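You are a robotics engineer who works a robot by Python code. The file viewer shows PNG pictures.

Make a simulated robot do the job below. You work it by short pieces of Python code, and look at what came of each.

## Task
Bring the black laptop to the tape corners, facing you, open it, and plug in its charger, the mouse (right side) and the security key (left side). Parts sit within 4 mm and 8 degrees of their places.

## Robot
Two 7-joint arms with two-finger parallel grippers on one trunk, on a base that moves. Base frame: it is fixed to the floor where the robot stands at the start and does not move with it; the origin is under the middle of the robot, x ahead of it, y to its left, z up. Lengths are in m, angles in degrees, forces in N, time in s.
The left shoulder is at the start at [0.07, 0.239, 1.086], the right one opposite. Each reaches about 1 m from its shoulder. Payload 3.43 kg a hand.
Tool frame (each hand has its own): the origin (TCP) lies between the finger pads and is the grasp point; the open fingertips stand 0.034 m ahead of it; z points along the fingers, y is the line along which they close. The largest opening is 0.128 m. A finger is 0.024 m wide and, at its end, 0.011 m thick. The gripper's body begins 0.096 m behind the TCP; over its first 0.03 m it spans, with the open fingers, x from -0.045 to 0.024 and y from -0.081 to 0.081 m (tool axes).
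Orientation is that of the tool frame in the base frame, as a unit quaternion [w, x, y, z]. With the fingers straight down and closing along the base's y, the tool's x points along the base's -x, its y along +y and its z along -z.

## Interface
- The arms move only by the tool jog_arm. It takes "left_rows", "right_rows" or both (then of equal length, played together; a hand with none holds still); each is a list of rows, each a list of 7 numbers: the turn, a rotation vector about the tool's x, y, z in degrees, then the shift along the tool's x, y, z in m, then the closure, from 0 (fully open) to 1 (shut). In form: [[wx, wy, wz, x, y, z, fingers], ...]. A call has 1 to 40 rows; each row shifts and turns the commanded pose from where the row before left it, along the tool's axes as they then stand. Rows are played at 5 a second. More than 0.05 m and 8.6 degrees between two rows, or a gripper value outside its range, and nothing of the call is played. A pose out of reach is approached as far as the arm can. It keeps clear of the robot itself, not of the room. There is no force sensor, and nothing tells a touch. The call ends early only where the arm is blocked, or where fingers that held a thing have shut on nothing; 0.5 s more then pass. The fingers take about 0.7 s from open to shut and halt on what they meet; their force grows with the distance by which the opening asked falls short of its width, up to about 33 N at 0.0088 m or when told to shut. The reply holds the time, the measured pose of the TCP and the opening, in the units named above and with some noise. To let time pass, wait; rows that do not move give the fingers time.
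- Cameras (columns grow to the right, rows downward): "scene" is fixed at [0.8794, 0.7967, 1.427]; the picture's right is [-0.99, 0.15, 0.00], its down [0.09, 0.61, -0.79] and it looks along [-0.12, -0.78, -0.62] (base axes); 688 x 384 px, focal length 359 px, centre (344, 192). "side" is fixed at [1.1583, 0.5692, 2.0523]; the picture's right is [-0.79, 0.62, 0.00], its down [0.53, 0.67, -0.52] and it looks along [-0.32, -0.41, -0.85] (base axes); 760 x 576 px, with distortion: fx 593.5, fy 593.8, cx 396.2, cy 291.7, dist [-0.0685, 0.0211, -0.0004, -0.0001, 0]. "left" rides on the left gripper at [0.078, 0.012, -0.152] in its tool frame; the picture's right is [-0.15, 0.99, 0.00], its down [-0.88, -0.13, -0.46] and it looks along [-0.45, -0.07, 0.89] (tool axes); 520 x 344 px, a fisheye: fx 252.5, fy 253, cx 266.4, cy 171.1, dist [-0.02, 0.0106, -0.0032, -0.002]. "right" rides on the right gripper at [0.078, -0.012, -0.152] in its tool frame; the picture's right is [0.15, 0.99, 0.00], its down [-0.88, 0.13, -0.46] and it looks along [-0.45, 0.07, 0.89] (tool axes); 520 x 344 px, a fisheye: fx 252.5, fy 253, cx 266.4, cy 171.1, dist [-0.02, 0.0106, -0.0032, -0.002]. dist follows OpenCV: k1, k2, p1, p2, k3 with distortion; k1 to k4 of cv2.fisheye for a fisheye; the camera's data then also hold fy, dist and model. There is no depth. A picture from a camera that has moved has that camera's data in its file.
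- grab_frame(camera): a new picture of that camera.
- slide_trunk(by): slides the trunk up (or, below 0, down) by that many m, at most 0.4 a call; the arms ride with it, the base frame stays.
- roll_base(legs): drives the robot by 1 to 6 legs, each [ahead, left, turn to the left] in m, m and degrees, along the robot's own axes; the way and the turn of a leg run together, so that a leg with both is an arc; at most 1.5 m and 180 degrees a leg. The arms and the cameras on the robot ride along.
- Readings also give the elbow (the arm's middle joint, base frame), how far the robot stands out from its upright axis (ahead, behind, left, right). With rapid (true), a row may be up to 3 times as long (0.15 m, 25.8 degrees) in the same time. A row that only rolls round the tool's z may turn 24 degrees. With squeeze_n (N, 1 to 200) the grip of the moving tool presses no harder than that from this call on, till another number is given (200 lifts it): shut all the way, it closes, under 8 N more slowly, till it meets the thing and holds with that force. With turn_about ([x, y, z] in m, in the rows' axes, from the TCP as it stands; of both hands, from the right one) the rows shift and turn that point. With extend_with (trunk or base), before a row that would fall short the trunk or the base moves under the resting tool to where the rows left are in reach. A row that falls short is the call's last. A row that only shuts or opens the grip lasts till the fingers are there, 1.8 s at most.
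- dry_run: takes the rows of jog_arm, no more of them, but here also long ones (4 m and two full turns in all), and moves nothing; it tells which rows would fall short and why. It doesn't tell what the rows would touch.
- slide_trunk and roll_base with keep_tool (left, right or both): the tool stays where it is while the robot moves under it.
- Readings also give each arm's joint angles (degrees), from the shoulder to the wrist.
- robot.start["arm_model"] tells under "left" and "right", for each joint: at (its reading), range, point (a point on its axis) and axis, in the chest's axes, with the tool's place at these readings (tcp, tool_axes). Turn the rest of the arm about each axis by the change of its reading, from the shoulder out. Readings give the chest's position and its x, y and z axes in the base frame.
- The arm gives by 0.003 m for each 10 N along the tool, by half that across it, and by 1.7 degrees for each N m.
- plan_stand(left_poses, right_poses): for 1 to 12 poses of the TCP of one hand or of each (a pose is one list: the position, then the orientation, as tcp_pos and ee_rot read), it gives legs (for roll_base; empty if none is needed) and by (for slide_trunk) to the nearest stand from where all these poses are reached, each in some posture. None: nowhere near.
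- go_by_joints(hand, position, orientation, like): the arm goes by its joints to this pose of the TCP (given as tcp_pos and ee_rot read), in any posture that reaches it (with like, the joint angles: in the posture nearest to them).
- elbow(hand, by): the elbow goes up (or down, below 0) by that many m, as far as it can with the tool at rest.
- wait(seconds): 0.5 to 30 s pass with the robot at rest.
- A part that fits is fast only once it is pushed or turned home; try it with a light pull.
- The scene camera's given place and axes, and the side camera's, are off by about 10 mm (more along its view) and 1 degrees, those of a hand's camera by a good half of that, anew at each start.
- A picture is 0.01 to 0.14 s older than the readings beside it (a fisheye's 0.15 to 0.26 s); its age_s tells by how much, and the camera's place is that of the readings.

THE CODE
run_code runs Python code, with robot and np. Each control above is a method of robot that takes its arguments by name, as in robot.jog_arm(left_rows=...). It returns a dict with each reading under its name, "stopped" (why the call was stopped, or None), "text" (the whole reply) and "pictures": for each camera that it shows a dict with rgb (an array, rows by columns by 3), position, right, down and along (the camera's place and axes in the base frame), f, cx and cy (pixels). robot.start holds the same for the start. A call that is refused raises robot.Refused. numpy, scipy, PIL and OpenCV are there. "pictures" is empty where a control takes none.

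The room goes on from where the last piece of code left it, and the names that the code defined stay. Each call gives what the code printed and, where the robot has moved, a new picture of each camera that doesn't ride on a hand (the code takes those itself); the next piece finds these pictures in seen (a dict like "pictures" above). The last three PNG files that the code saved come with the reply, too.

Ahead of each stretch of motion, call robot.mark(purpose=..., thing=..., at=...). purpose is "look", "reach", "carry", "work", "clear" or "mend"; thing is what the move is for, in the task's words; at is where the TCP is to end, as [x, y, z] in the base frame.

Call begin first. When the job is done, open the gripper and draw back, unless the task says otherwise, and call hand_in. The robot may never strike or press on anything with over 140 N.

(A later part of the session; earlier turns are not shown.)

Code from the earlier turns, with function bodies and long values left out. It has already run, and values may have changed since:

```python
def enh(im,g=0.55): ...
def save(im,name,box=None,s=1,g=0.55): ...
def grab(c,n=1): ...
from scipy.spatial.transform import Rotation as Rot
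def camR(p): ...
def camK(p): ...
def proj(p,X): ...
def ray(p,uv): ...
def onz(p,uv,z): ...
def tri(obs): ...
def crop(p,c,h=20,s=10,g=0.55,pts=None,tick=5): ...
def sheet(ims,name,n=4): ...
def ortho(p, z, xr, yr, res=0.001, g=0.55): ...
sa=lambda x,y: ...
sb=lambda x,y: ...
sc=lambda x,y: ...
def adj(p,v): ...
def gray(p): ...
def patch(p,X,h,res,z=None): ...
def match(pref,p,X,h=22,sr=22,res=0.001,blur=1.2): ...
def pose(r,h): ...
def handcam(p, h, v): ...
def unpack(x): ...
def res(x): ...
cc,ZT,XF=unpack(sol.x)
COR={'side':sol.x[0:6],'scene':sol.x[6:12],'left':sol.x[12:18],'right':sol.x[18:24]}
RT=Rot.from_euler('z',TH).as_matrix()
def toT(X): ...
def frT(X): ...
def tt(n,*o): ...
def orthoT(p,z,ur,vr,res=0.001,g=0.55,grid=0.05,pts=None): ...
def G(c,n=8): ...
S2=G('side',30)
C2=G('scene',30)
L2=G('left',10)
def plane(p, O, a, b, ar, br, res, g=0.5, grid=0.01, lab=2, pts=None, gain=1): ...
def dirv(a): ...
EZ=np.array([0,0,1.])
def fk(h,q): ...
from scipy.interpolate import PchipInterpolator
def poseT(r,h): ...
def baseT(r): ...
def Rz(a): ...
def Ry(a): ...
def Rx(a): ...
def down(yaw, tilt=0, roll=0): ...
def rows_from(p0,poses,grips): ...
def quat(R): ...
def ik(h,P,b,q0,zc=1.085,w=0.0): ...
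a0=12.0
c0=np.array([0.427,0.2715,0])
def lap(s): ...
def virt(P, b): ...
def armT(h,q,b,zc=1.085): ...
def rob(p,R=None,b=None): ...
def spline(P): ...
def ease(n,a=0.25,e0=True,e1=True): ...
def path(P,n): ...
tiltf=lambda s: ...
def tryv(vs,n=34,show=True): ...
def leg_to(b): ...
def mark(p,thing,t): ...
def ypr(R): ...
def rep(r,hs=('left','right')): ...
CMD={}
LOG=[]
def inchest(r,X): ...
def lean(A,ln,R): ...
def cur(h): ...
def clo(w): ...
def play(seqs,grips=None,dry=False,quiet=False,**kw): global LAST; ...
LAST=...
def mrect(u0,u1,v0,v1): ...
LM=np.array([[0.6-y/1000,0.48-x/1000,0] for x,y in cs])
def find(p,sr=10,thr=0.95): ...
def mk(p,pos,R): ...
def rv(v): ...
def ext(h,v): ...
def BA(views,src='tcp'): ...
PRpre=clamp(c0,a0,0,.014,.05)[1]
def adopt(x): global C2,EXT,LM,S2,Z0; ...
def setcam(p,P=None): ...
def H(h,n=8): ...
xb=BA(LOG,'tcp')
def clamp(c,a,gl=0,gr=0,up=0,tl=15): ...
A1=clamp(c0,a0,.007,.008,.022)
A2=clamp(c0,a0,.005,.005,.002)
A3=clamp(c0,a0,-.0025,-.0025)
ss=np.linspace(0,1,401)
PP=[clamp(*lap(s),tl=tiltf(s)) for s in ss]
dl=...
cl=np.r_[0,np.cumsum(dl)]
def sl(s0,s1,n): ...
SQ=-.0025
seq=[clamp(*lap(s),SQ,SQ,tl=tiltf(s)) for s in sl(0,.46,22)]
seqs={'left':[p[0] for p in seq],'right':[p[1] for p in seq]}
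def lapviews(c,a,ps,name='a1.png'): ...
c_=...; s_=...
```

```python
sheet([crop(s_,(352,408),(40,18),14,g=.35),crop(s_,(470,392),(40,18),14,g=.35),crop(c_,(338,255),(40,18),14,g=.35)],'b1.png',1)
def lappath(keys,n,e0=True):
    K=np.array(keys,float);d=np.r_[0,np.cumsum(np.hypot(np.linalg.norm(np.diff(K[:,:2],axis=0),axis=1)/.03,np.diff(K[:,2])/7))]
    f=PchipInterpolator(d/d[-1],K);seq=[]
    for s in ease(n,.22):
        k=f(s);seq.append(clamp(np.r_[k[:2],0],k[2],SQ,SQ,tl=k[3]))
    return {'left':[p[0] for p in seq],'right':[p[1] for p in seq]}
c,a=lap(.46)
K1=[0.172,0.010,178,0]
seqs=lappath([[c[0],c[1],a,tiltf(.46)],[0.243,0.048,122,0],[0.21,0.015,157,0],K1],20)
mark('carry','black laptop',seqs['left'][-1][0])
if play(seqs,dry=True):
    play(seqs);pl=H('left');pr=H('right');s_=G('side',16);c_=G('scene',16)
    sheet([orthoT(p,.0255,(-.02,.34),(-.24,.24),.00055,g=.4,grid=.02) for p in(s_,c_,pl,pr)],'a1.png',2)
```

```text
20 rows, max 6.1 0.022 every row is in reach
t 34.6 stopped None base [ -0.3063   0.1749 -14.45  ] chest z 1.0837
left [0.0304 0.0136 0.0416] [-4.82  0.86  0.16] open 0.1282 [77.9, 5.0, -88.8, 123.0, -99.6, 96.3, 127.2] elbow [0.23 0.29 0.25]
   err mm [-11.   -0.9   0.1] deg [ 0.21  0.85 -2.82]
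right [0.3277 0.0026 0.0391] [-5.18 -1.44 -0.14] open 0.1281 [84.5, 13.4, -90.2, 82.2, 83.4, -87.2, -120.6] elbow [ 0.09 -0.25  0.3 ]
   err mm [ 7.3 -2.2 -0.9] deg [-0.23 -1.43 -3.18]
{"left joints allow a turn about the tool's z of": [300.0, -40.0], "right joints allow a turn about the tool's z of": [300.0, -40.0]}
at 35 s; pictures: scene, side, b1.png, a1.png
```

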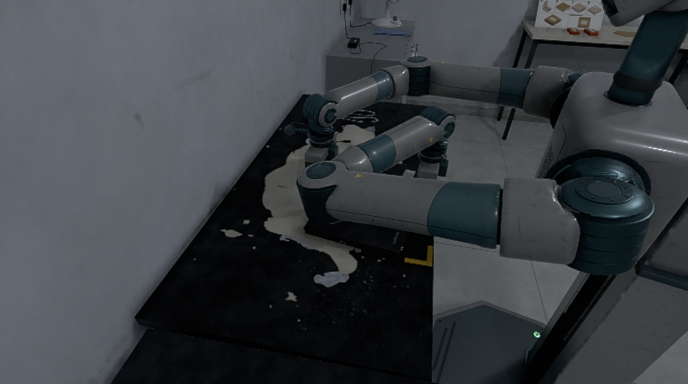

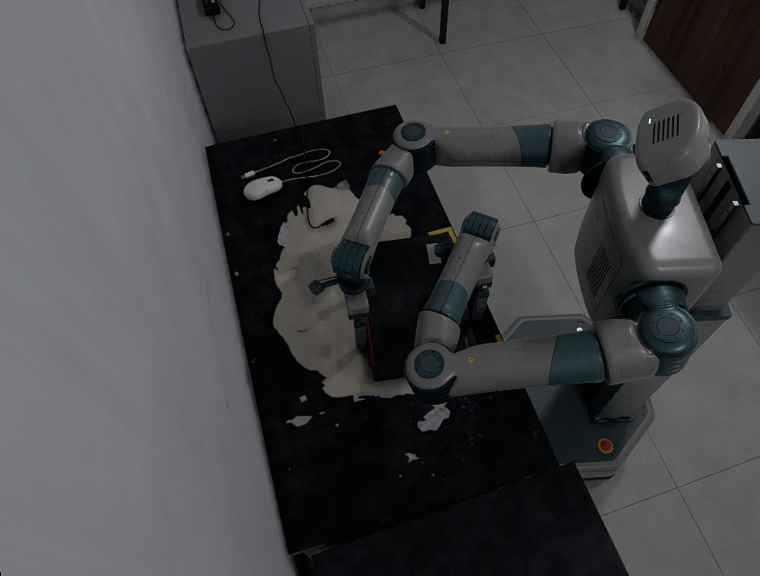

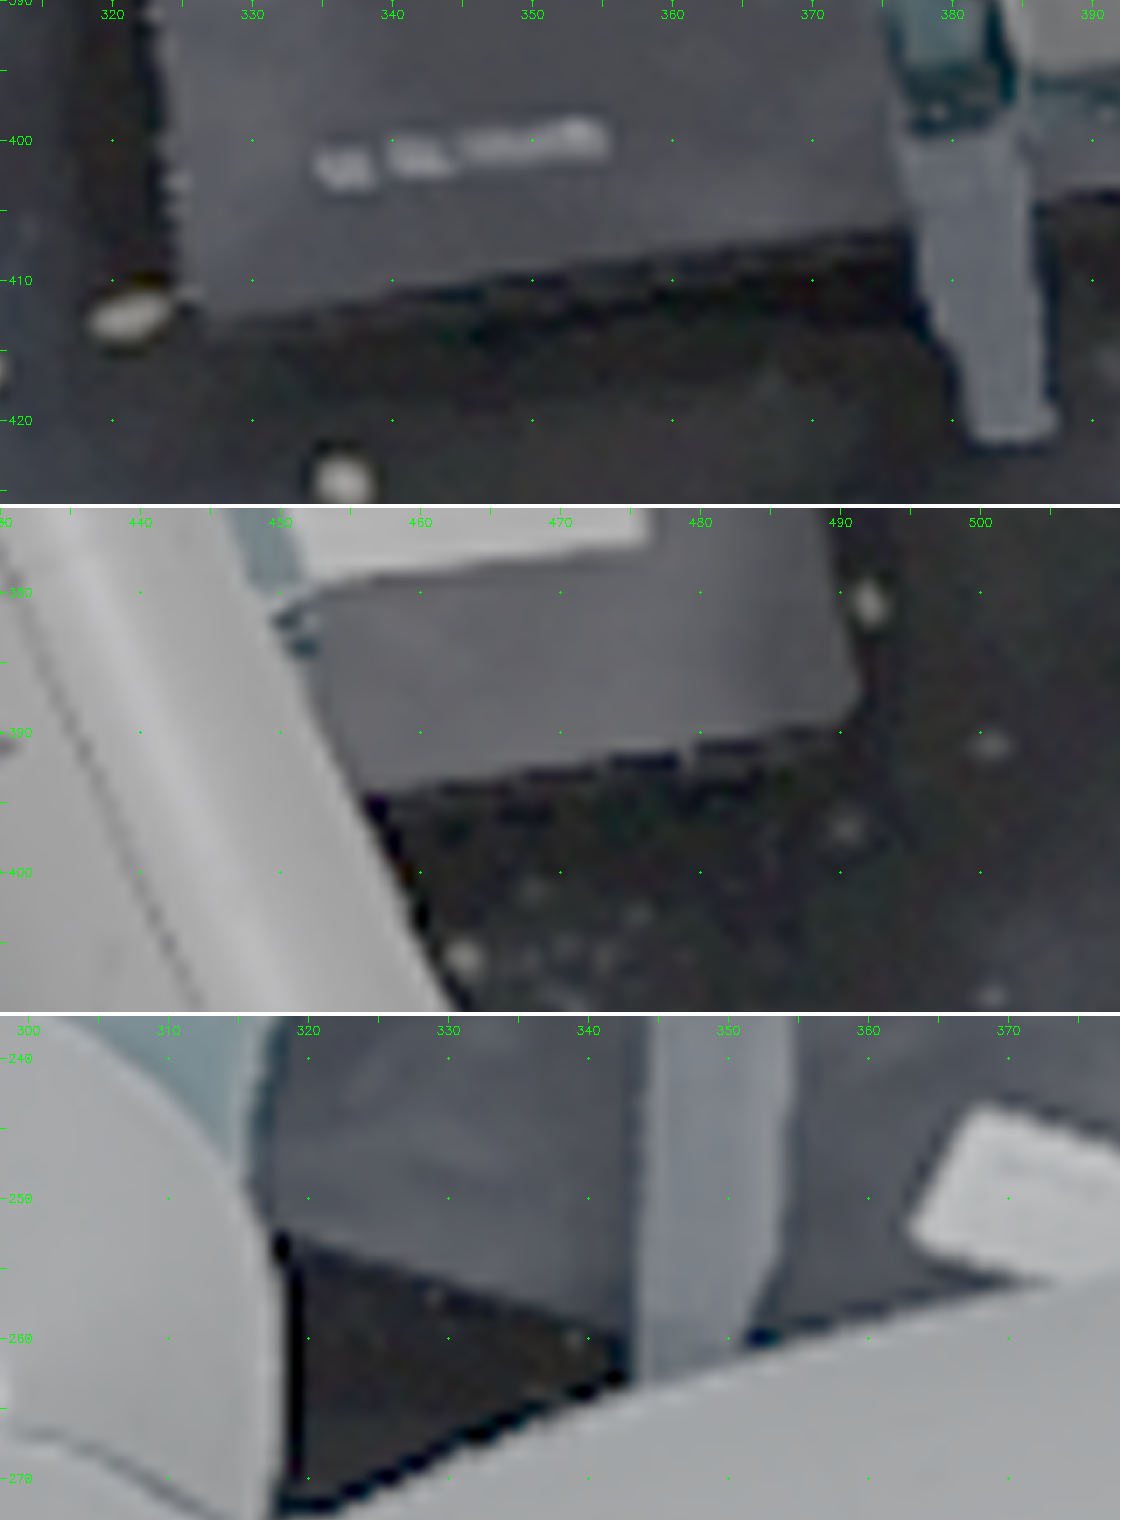

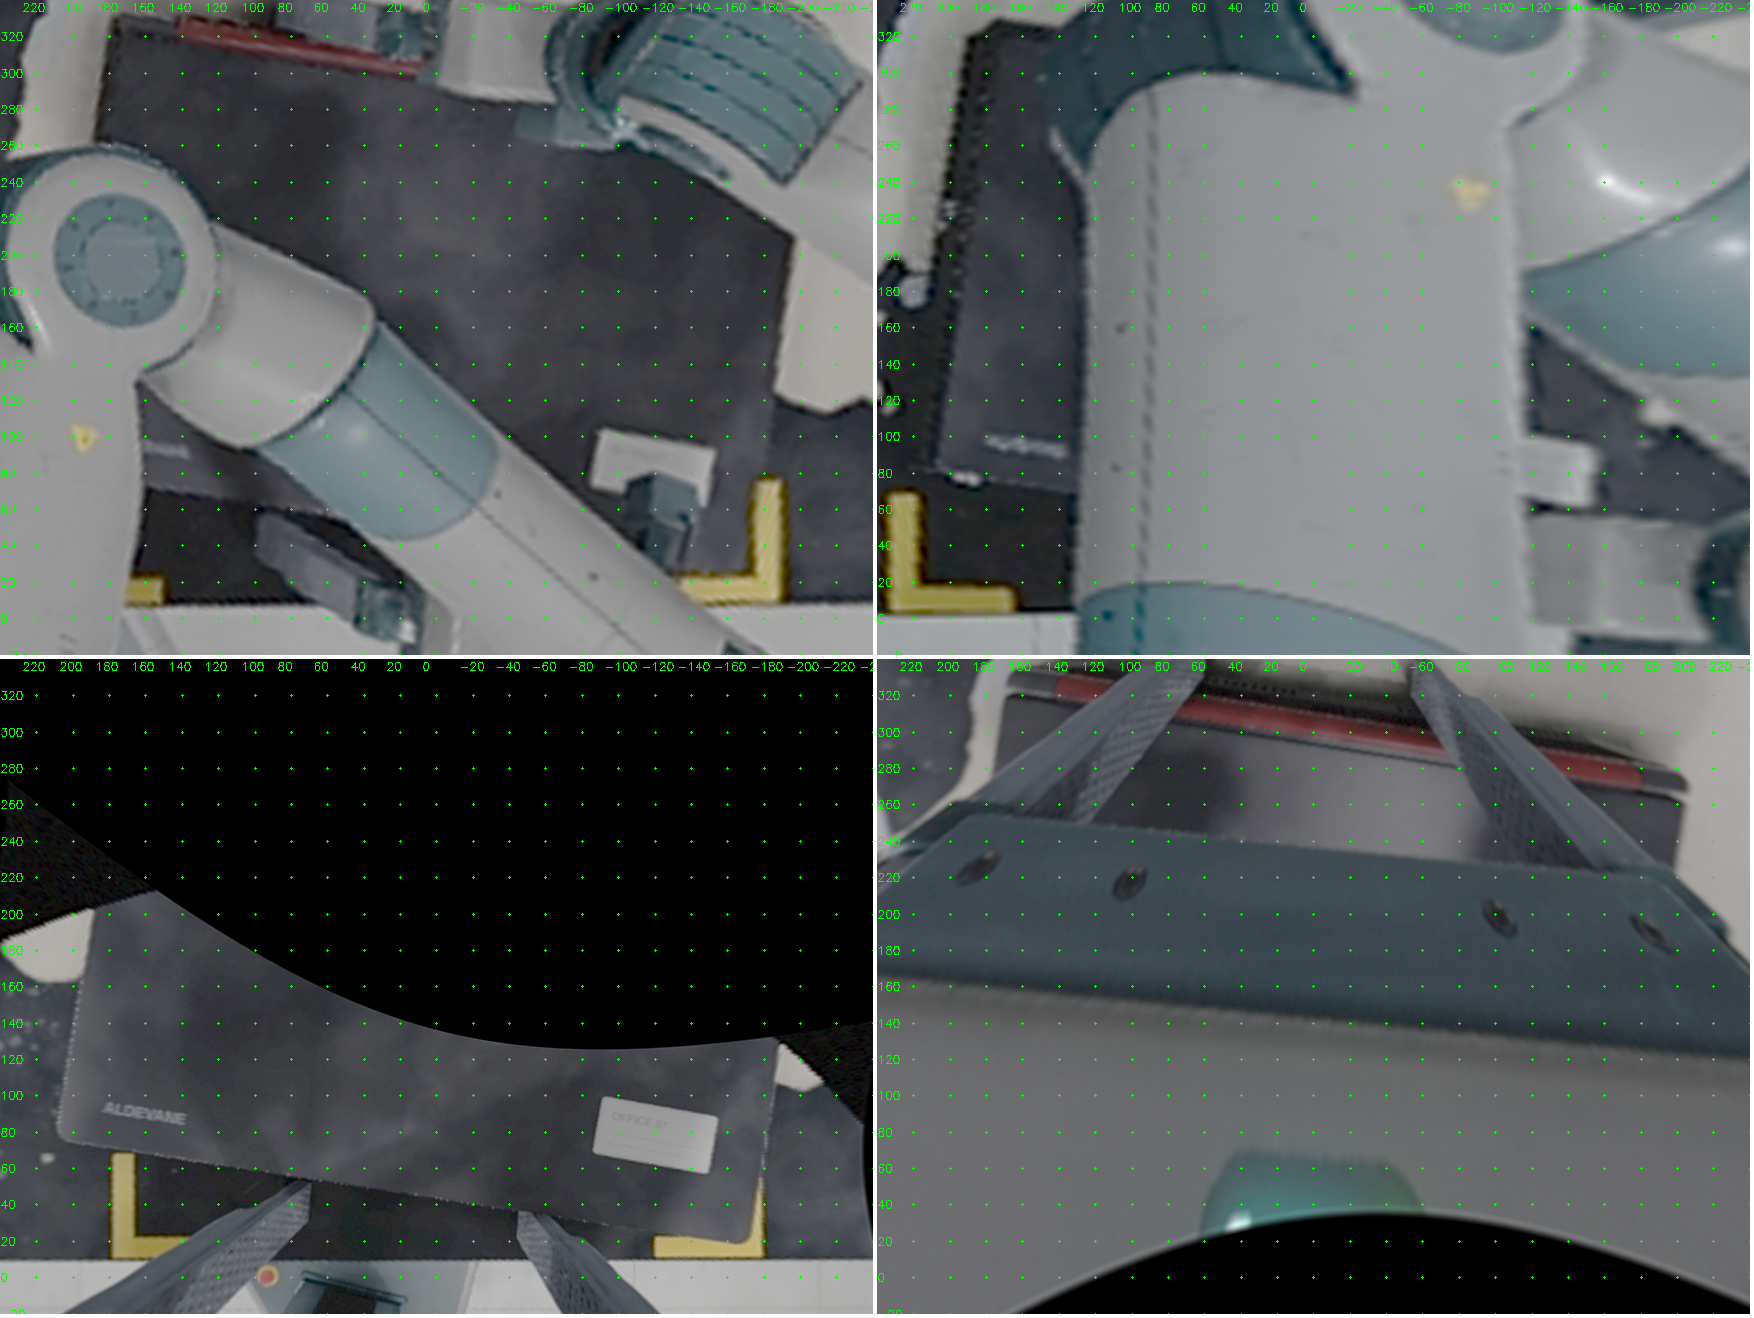

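```python
from scipy.ndimage import map_coordinates, gaussian_filter1d
def edge(p,A,B,w=0.005,sign=0,ch=None,n=30,sm=0.0007):
    # offset (along the left normal of A->B, in the horizontal plane) of the strongest edge; returns the point on it
    A=np.array(A,float);B=np.array(B,float);d=(B-A)/np.linalg.norm(B-A);nn=np.array([-d[1],d[0],0]);o=np.arange(-w,w,0.0001)
    X=(A+np.linspace(0,1,n)[:,None,None]*(B-A))+o[None,:,None]*nn
    uv=proj(p,frT(X.reshape(-1,3)));im=gray(p) if ch is None else p['rgb'][...,ch]
    pr_=map_coordinates(im,[uv[:,1],uv[:,0]],order=1).reshape(n,-1).mean(0)
    g=gaussian_filter1d(pr_,sm/0.0001,order=1);g=np.abs(g) if sign==0 else g*sign
    return (A+B)/2+nn*o[g.argmax()]
def tape(p):
    z=Z0
    return np.array([edge(p,(.025,s*v,z),(.06,s*v,z))[1] for s in(1,-1) for v in(.209,.194)]+[edge(p,(u,s*.148,z),(u,s*.185,z))[0] for s in(1,-1) for u in(.0155,)])*1000
for p in(S2,C2,L2,LOG[0],pl): print(p['name'],tape(p).round(1))
sheet([orthoT(p,Z0,(-.02,.1),(-.24,.24),.0003,g=.45,grid=.01) for p in(S2,pl)],'a1.png',1)
```

```text
side [ 208.2  195.3 -206.4 -193.1   12.7   13.5]
scene [ 208.8  195.  -206.5 -192.7   13.6   13.9]
left [ 208.9  195.6 -206.8 -193.8   12.9   14. ]
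left [ 204.   189.  -205.6 -192.1   20.5   14.2]
left [ 207.   194.1 -208.6 -192.7   14.5   16.9]
at 35 s; pictures: a1.png
```

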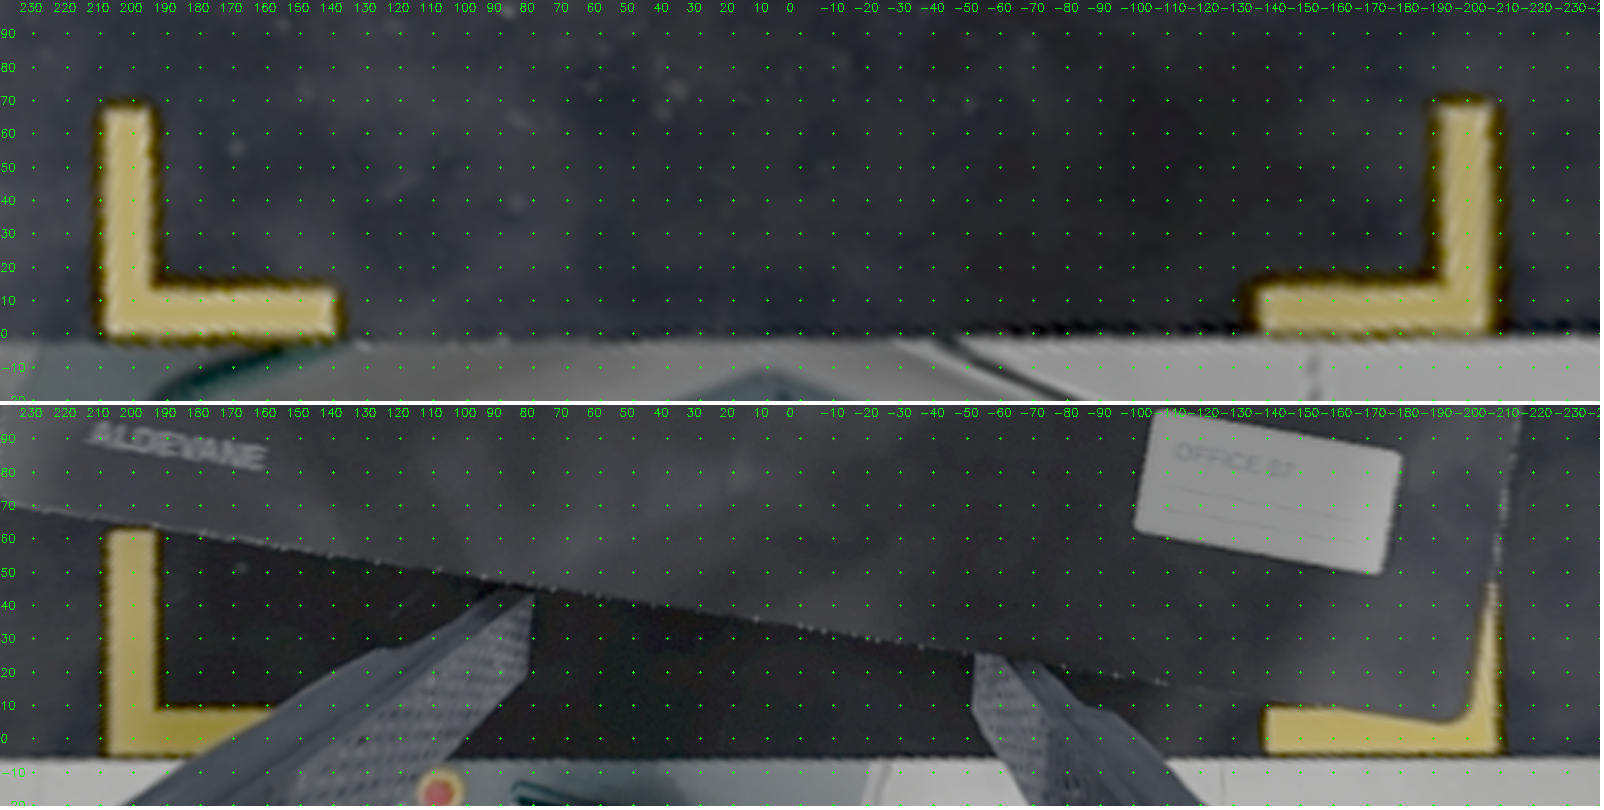

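```python
K2=[0.1375,0.0125,186,0]
seqs=lappath([K1,K2],7)
mark('carry','black laptop',seqs['left'][-1][0])
def lapmeas(p,zl=.0255):
    z=Z0
    ol=edge(p,(.002,.209,z),(.008,.209,z))[1];orr=edge(p,(.002,-.208,z),(.008,-.208,z))[1]
    e=[edge(p,(-.004,s*.01,z),(-.004,s*.04,z),w=.007)[0] for s in(1,-1)]
    fr=[edge(p,(.012,s*.13,zl),(.012,s*.16,zl),w=.006)[0] for s in(1,-1)]
    sd=[edge(p,(.03,s*.192,zl),(.07,s*.192,zl),w=.008)[1] for s in(1,-1)]
    print('tape outer',ol,orr,'table edge',e,'front',fr,'sides',sd)
if play(seqs,dry=True):
    play(seqs);pl=H('left');pr=H('right');s_=G('side',16);c_=G('scene',16)
    sheet([orthoT(p,.0255,(-.02,.34),(-.24,.24),.00055,g=.4,grid=.02) for p in(s_,c_,pl,pr)],'a1.png',2)
    lapmeas(pl);print([edge(S2,(-.002,s*.1,Z0),(-.002,s*.13,Z0))[0] for s in(1,-1)],edge(L2,(-.002,-.05,Z0),(-.002,.05,Z0))[0])
```

```text
7 rows, max 1.4 0.008 every row is in reach
t 36.9 stopped None base [ -0.3063   0.175  -14.45  ] chest z 1.0838
left [ 0.0025 -0.0027  0.0433] [ 4.04  0.89 -0.24] open 0.1282 [76.7, 0.5, -88.7, 123.2, -100.4, 97.6, 140.5] elbow [0.22 0.25 0.24]
   err mm [-5.  -1.5  1.8] deg [-0.32  0.87 -1.96]
right [0.2914 0.0267 0.0409] [ 2.87 -1.75 -0.08] open 0.1281 [84.2, 13.9, -90.2, 90.2, 82.5, -87.6, -121.2] elbow [ 0.09 -0.25  0.29]
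   err mm [ 6.2 -1.3  0.9] deg [ 0.06 -1.75 -3.13]
{"left joints allow a turn about the tool's z of": [310.0, -30.0], "right joints allow a turn about the tool's z of": [300.0, -40.0]}
tape outer 0.2066 -0.20959999999999998 table edge [np.float64(-0.0049000000000000215), np.float64(-0.004699999999999984)] front [np.float64(0.00689999999999997), np.float64(0.007200000000000003)] sides [np.float64(0.19289999999999996), np.float64(-0.19420000000000004)]
[np.float64(-0.002700000000000015), np.float64(-0.001999999999999987)] -0.003100000000000016
at 37 s; pictures: scene, side, a1.png
```

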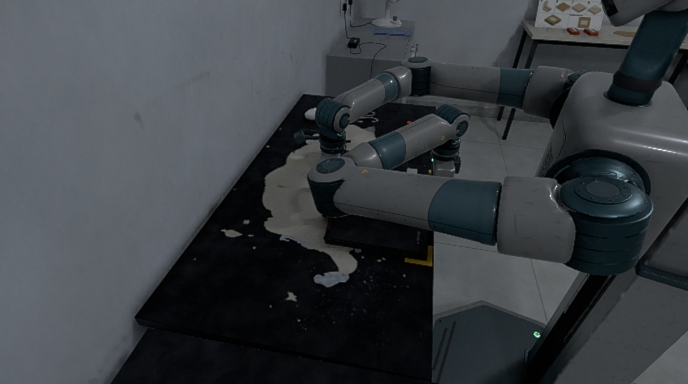

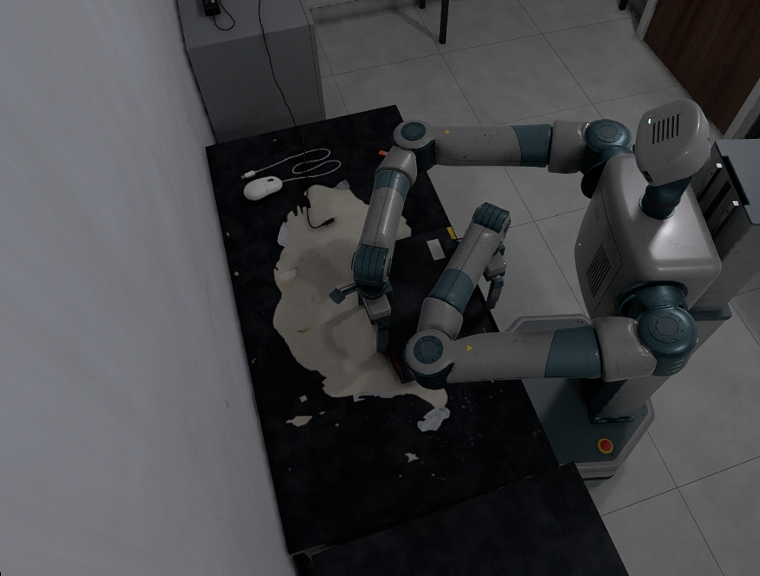

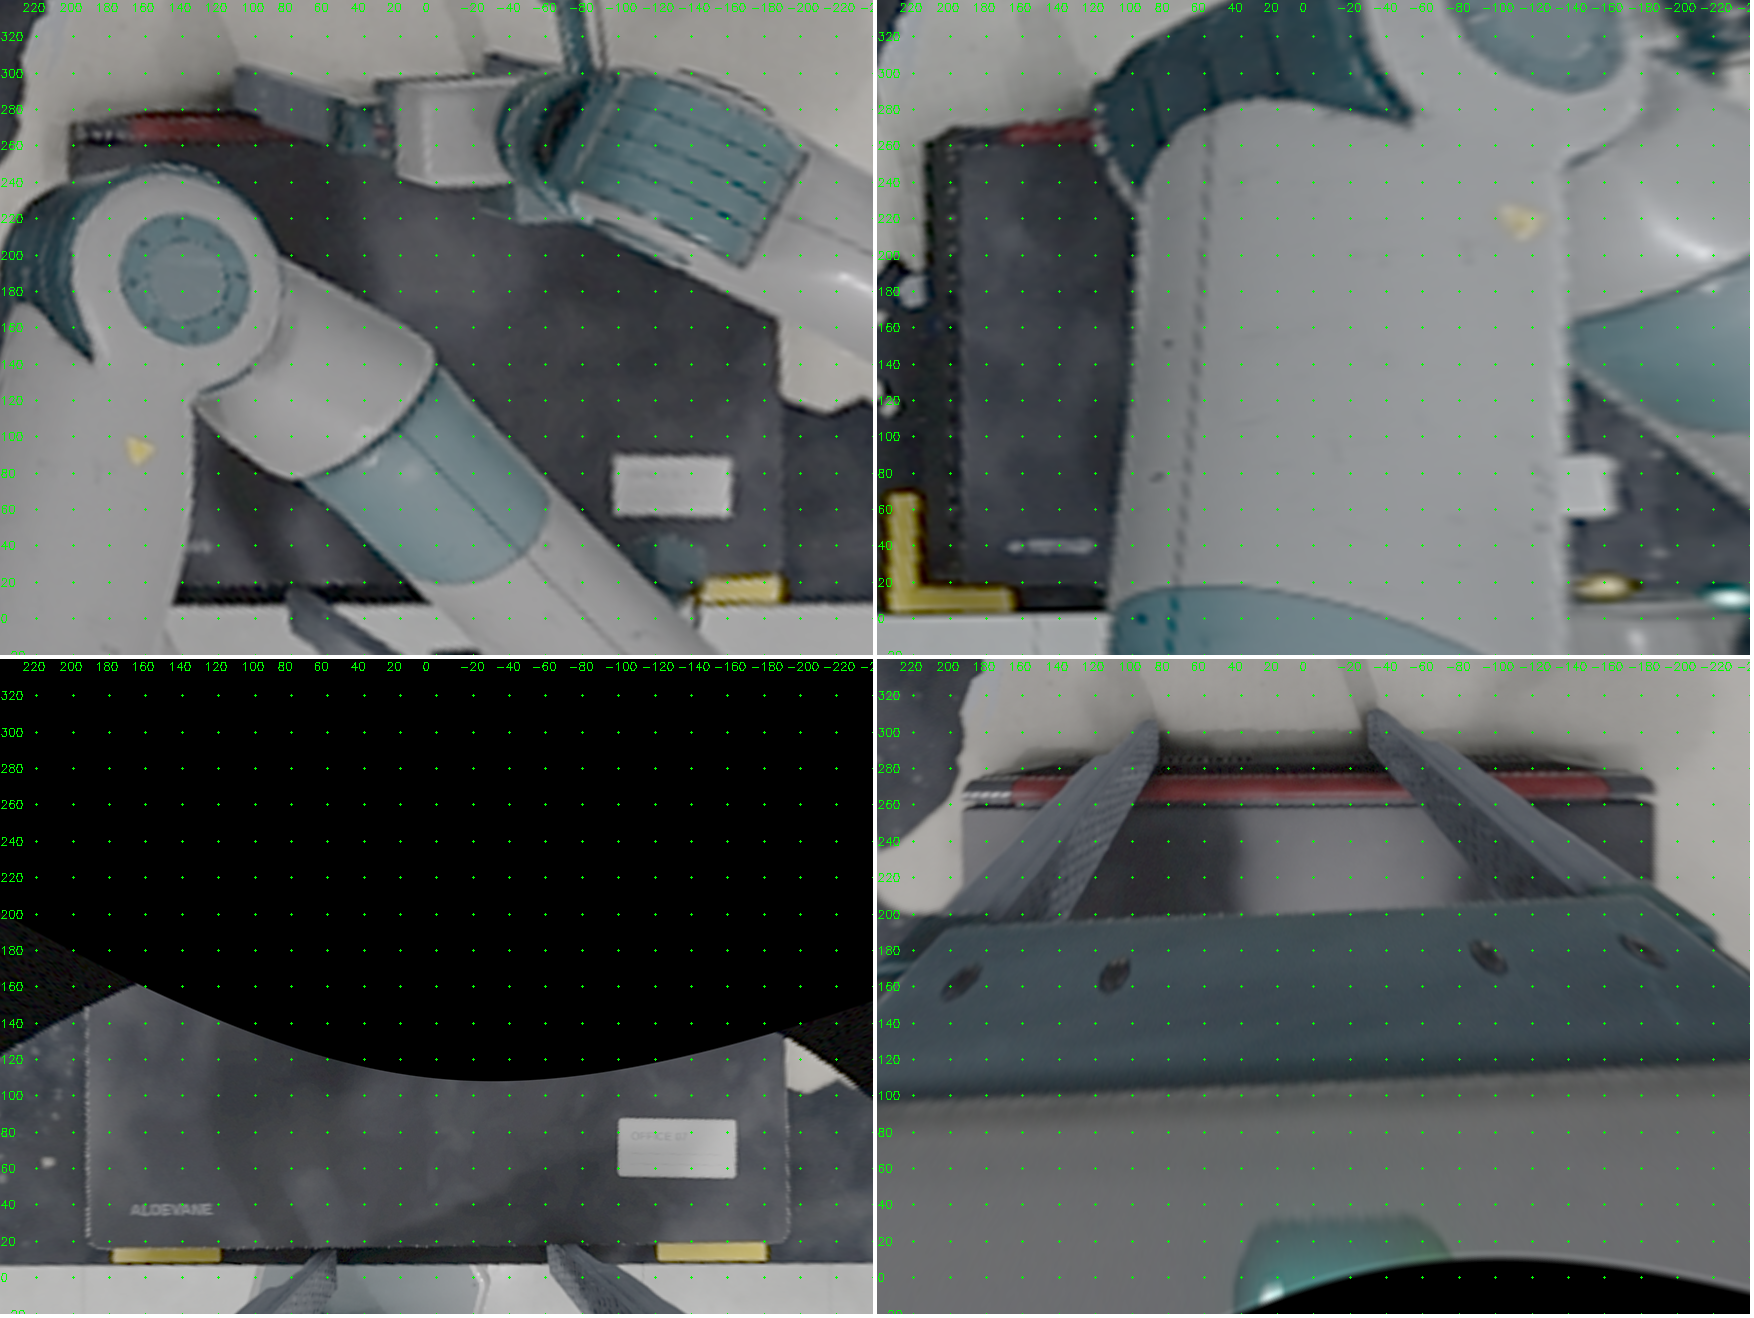

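```python
K3=[0.1312,0.0115,182,0]
seqs=lappath([K2,K3],4)
mark('carry','black laptop',seqs['left'][-1][0])
def lapmeas(p,zl=.0255):
    z=Z0
    ol=edge(p,(-.002,.209,z),(.001,.209,z))[1];orr=edge(p,(-.002,-.208,z),(.001,-.208,z))[1]
    e=[edge(p,(-.004,s*.25,z),(-.004,s*.28,z),w=.007)[0] for s in(1,-1)]
    sk=edge(p,(.083,-.11,zl),(.083,-.15,zl),w=.009)[0];sv=edge(p,(.06,-.097,zl),(.075,-.097,zl),w=.009)[1]
    print(p['name'],'tape outer',ol,orr,'table edge',np.array(e),'sticker',sk,sv)
play(seqs);pl=H('left');pr=H('right');s_=G('side',16);c_=G('scene',16)
sheet([orthoT(p,.0255,(-.02,.34),(-.24,.24),.00055,g=.4,grid=.02) for p in(s_,c_,pl,pr)],'a1.png',2)
lapmeas(pl);lapmeas(s_)
```

```text
t 38.3 stopped None base [ -0.3062   0.175  -14.45  ] chest z 1.0844
left [-0.0023  0.0064  0.0427] [ 1.83  0.34 -0.06] open 0.1282 [76.8, 0.9, -89.1, 124.8, -100.5, 98.0, 139.5] elbow [0.22 0.26 0.24]
   err mm [-2.8 -0.5  1.2] deg [-0.07  0.34 -0.17]
right [0.2848 0.0183 0.0419] [ 0.55 -1.07  0.53] open 0.1281 [83.8, 15.7, -89.8, 92.0, 83.0, -87.7, -118.9] elbow [ 0.08 -0.26  0.29]
   err mm [5.2 1.6 1.9] deg [ 0.56 -1.06 -1.45]
{"left joints allow a turn about the tool's z of": [310.0, -30.0], "right joints allow a turn about the tool's z of": [300.0, -50.0]}
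left tape outer 0.2129 -0.20939999999999998 table edge [-0.0071 -0.0052] sticker 0.08029999999999997 -0.10230000000000003
side tape outer 0.2081 -0.20549999999999996 table edge [-0.0031 -0.0017] sticker 0.08319999999999995 -0.10030000000000004
at 39 s; pictures: scene, side, a1.png
```

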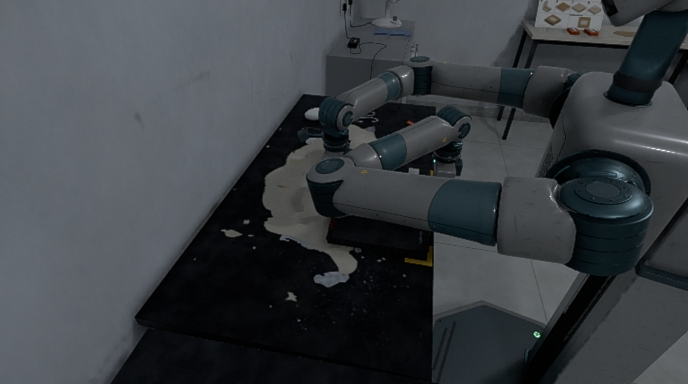

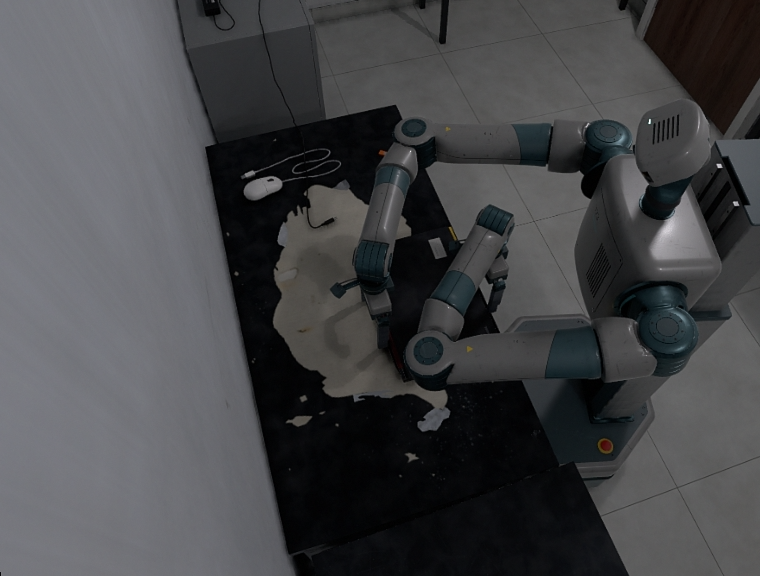

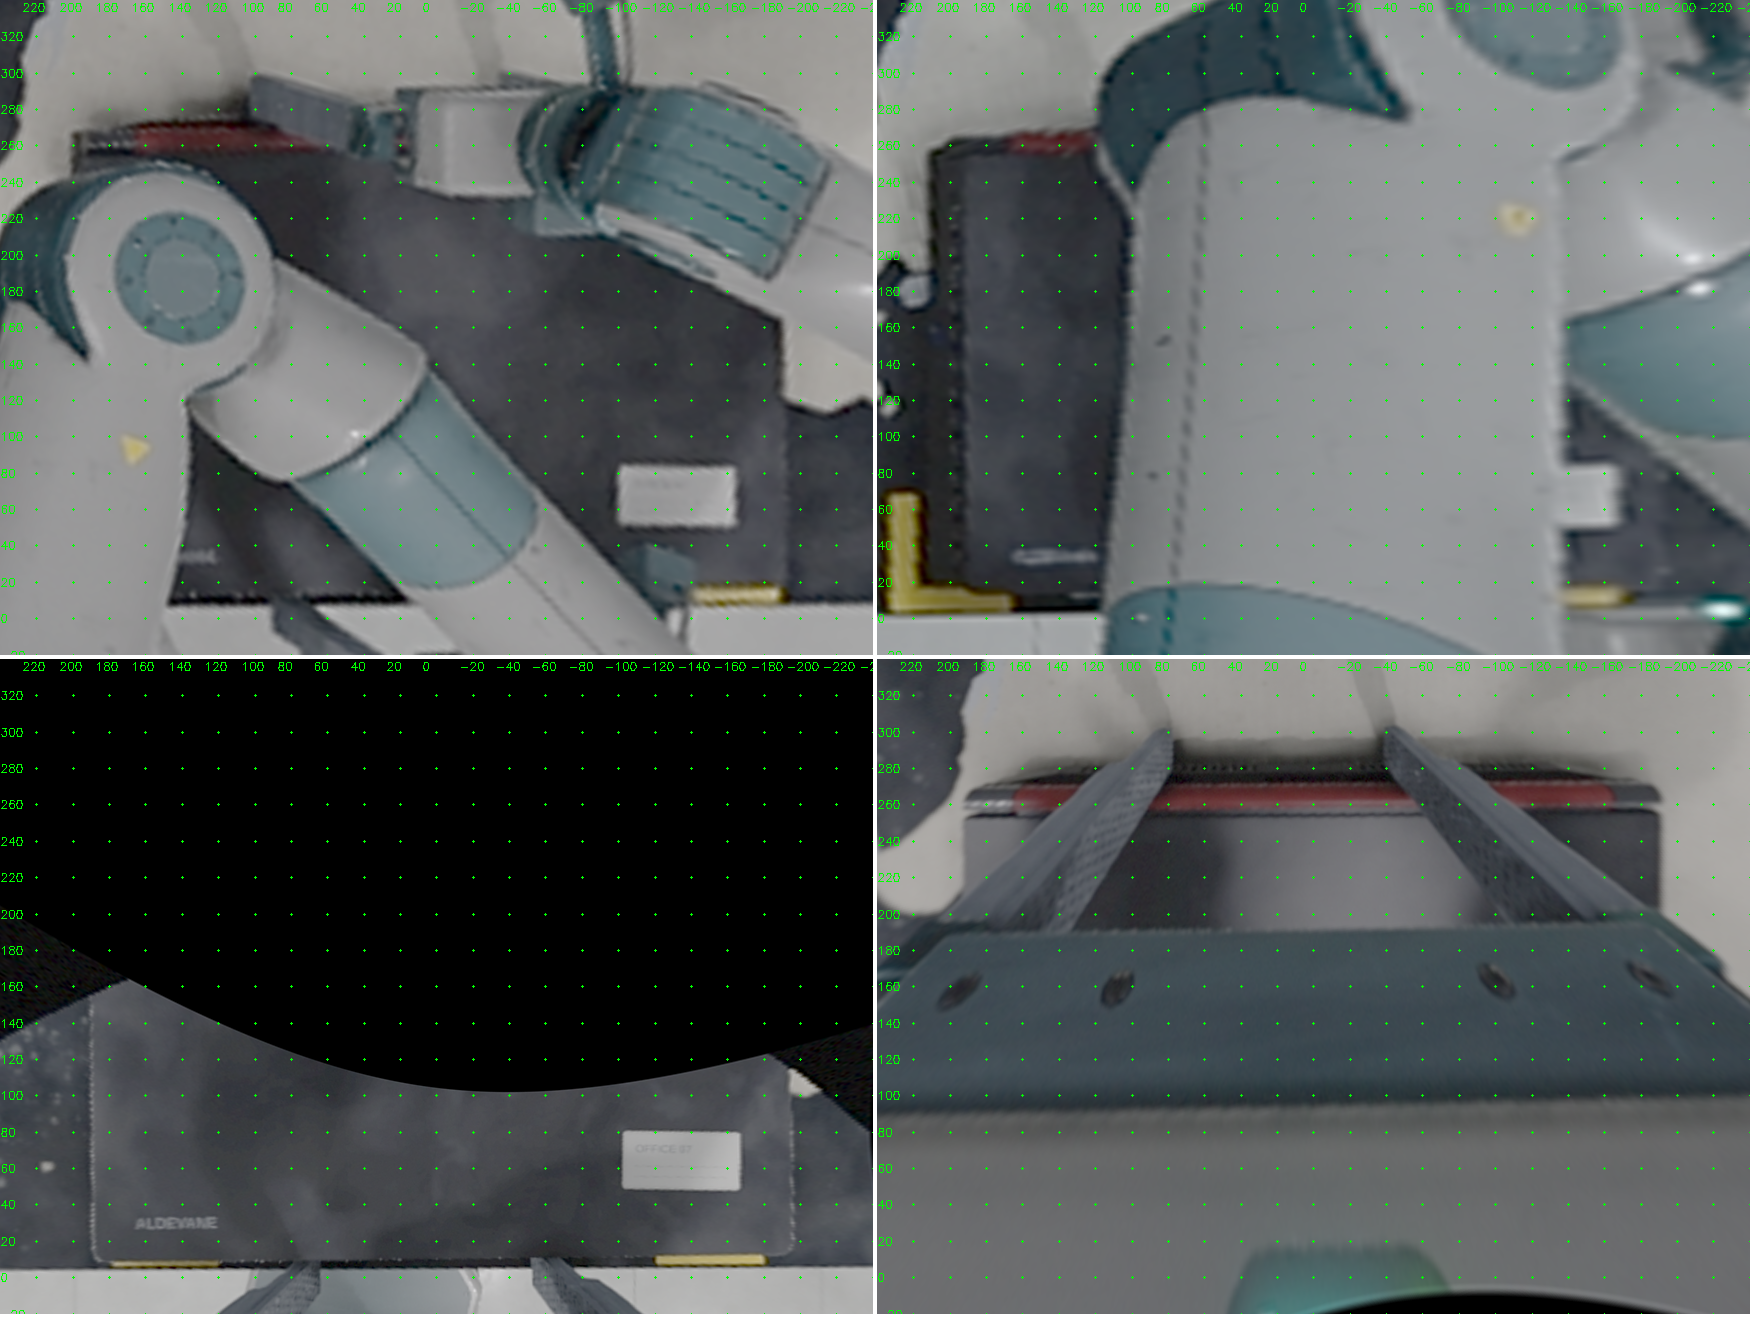

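```python
A=clamp(np.r_[K3[:2],0],180.5,.006,.006,0,0)
PRc=(np.array([0.315,-0.325,0.11]),down(10))
sR=path([cur('right'),A[1]],3)+path([A[1],(A[1][0]+[.012,-.02,.05],A[1][1]),(np.array([0.312,-0.13,0.112]),down(4)),PRc],13)
sL=path([cur('left'),A[0]],3)+path([A[0],(A[0][0]+[-.015,0,0],down(0,-4))],4)
mark('clear','black laptop',PRc[0])
seqs={'left':sL,'right':sR}
if play(seqs,dry=True):
    play(seqs);pl=H('left');pr=H('right');save(np.vstack([pl['rgb'],pr['rgb']]),'h.png',s=2.2,g=.45)
def hook(P,pitch):
    # +x corner of the fingertips at P; fingers point to +u and down by pitch
    R=down(0,pitch-90);return (np.array(P)-R@[0.012,0,0.034],R)
HG=np.array([0.2645,0,0.0215])
for B in([-0.5,0.05,-15],[-0.48,0.1,-20],[-0.47,0.12,-25]):
    qq=np.array(LAST['left_joint angles'])
    for th,pit in((0,60),(0,45),(30,55),(70,80),(115,80)):
        P=hook(HG+0.243*np.array([-np.cos(np.radians(th)),0,np.sin(np.radians(th))]),pit)
        qq,e,pts=ik('left',P,B,qq);print(B,th,qq.round(),round(e,1),pts[3].round(2))
```

```text
16 rows, max 1.4 0.043 every row is in reach
t 43.1 stopped None base [ -0.3063   0.1749 -14.45  ] chest z 1.0866
left [-0.025   0.0099  0.0426] [ 0.19 -4.05  0.13] open 0.1282 [80.9, -3.2, -93.8, 128.1, -101.6, 96.6, 146.0] elbow [0.22 0.23 0.27]
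   err mm [-2.  -0.4  1.1] deg [ 0.13 -0.05  0.2 ]
right [ 0.3145 -0.3261  0.1106] [ 9.81  0.11 -0.01] open 0.1281 [89.7, 38.9, -87.2, 72.8, 88.7, -92.3, -170.6] elbow [-0.02 -0.4   0.34]
   err mm [-0.5 -1.1  0.6] deg [-0.03  0.11 -0.19]
{"left joints allow a turn about the tool's z of": [320.0, -30.0], "right joints allow a turn about the tool's z of": [340.0, 0.0]}
[-0.5, 0.05, -15] 0 [  94.   19. -112.  135. -124.   94.  134.] 0.0 [0.06 0.26 0.35]
[-0.5, 0.05, -15] 0 [  95.    9. -124.  138. -135.  103.  150.] 0.0 [0.06 0.19 0.36]
[-0.5, 0.05, -15] 30 [ 112.   21. -109.  135. -111.   90.  130.] 0.0 [0.04 0.28 0.48]
[-0.5, 0.05, -15] 70 [113.  27. -98.  92. -79.  91.  79.] 0.0 [0.03 0.32 0.49]
[-0.5, 0.05, -15] 115 [ 106.   11. -101.   40.  -81.   90.   43.] 0.0 [0.04 0.2  0.45]
[-0.48, 0.1, -20] 0 [  94.   15. -112.  134. -120.   96.  141.] 0.0 [0.1  0.23 0.36]
[-0.48, 0.1, -20] 0 [  96.    4. -123.  136. -128.  104.  157.] 0.0 [0.08 0.15 0.37]
[-0.48, 0.1, -20] 30 [ 113.   17. -110.  134. -107.   91.  137.] 0.0 [0.07 0.25 0.49]
[-0.48, 0.1, -20] 70 [114.  28. -99.  95. -78.  90.  86.] 0.0 [0.07 0.33 0.49]
[-0.48, 0.1, -20] 115 [ 108.   16. -103.   50.  -80.   90.   52.] 0.0 [0.08 0.25 0.46]
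[-0.47, 0.12, -25] 0 [  94.   17. -112.  135. -119.   97.  146.] 0.0 [0.12 0.21 0.36]
[-0.47, 0.12, -25] 0 [  96.    4. -124.  137. -125.  106.  162.] 0.0 [0.09 0.13 0.37]
[-0.47, 0.12, -25] 30 [ 114.   18. -111.  136. -105.   92.  142.] 0.0 [0.09 0.23 0.49]
[-0.47, 0.12, -25] 70 [ 116.   32. -100.   99.  -78.   91.   90.] 0.0 [0.1  0.34 0.5 ]
[-0.47, 0.12, -25] 115 [ 110.   23. -104.   58.  -80.   89.   58.] 0.0 [0.11 0.27 0.47]
at 43 s; pictures: scene, side, h.png
```

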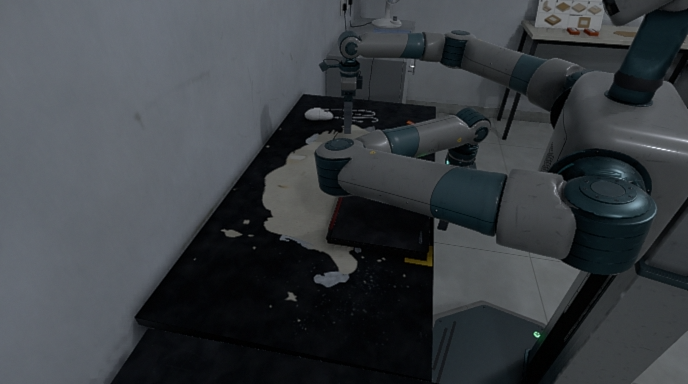

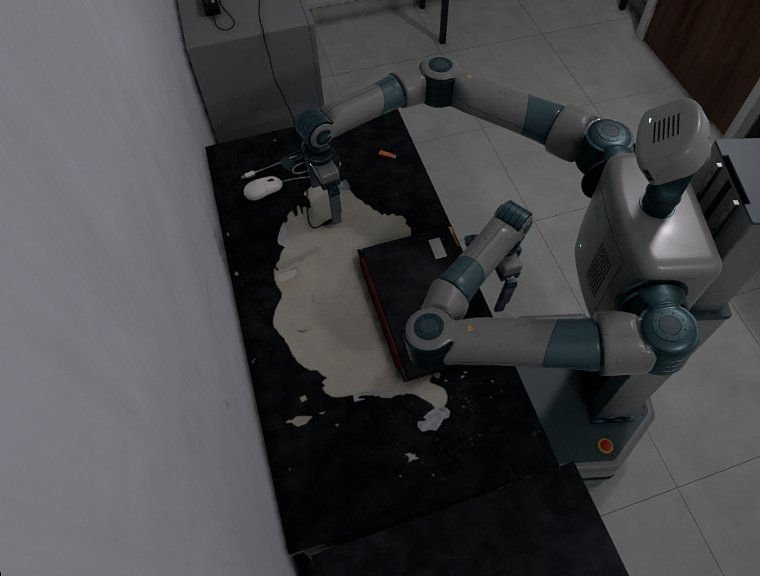

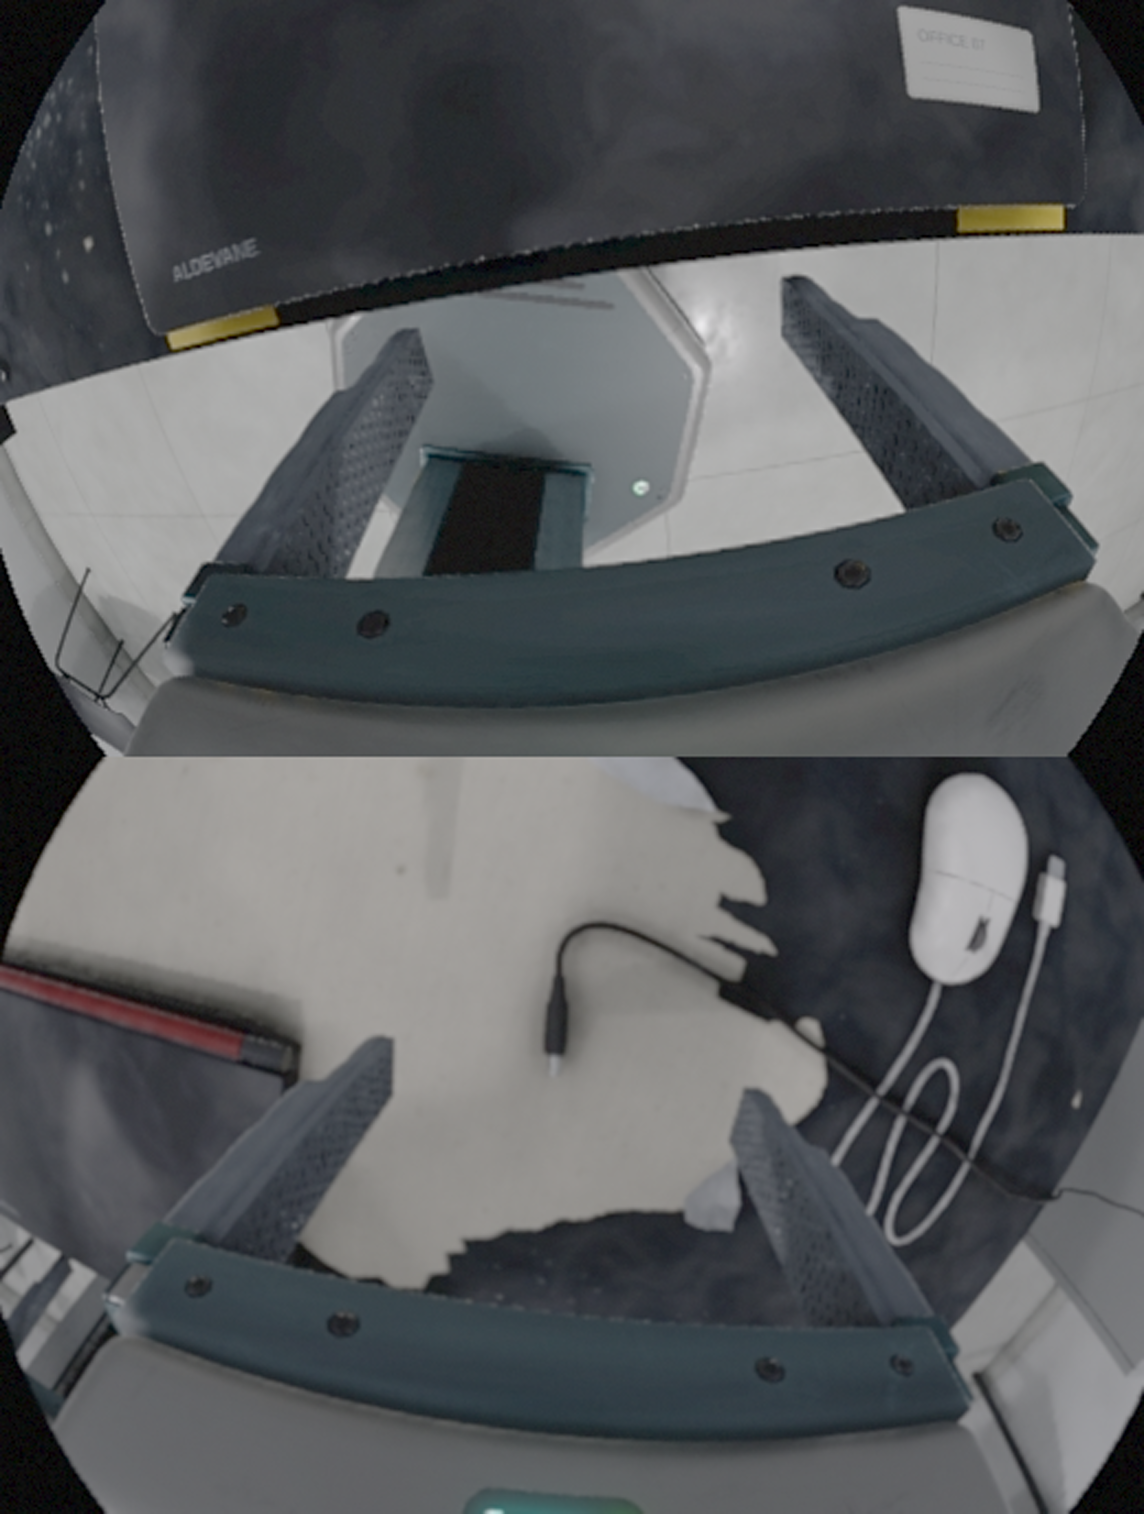

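```python
def roll(b,**kw):
    global LAST
    b0=baseT(LAST);old={h:cur(h) for h in('left','right')}
    LAST=robot.roll_base(legs=[leg_to(b)],**kw);b1=baseT(LAST);R=Rz(b1[2]-b0[2])
    for h in old:
        if kw.get('keep_tool') in(h,'both'): continue
        CMD[h]=(R@(old[h][0]-np.r_[b0[:2],0])+np.r_[b1[:2],0],R@old[h][1])
    rep(LAST)
mark('reach','laptop lid',hook([0.014,0,.017],45)[0])
roll([-0.52,0.02,-14])
pl=H('left',24);pr=H('right',24);c_=G('scene',30);s_=G('side',16)
save(np.vstack([pl['rgb'],pr['rgb']]),'h.png',s=2.2,g=.45)
sheet([plane(c_,[0,.192,0],[1,0,0],EZ,(-.02,.29),(-.02,.05),.0002,gain=4),plane(pr,[0,-.192,0],[1,0,0],EZ,(-.02,.29),(-.02,.05),.0002,gain=4)],'a1.png',1)
```

```text
t 45.3 stopped None base [ -0.5204   0.0207 -14.25  ] chest z 1.0854
left [-0.2369 -0.1431  0.0426] [ 0.55 -4.05  0.12] open 0.1282 [80.9, -3.1, -93.8, 128.2, -101.6, 96.6, 146.1] elbow [0.   0.08 0.27]
   err mm [-0.3 -0.3  1.1] deg [ 0.12 -0.05  0.36]
right [ 0.1053 -0.4768  0.1097] [10.04 -0.01 -0.11] open 0.1281 [89.7, 38.9, -87.2, 72.9, 88.7, -92.3, -170.5] elbow [-0.23 -0.55  0.33]
   err mm [ 2.8  0.2 -0.3] deg [-0.11 -0.03 -0.16]
at 45 s; pictures: scene, side, h.png, a1.png
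```

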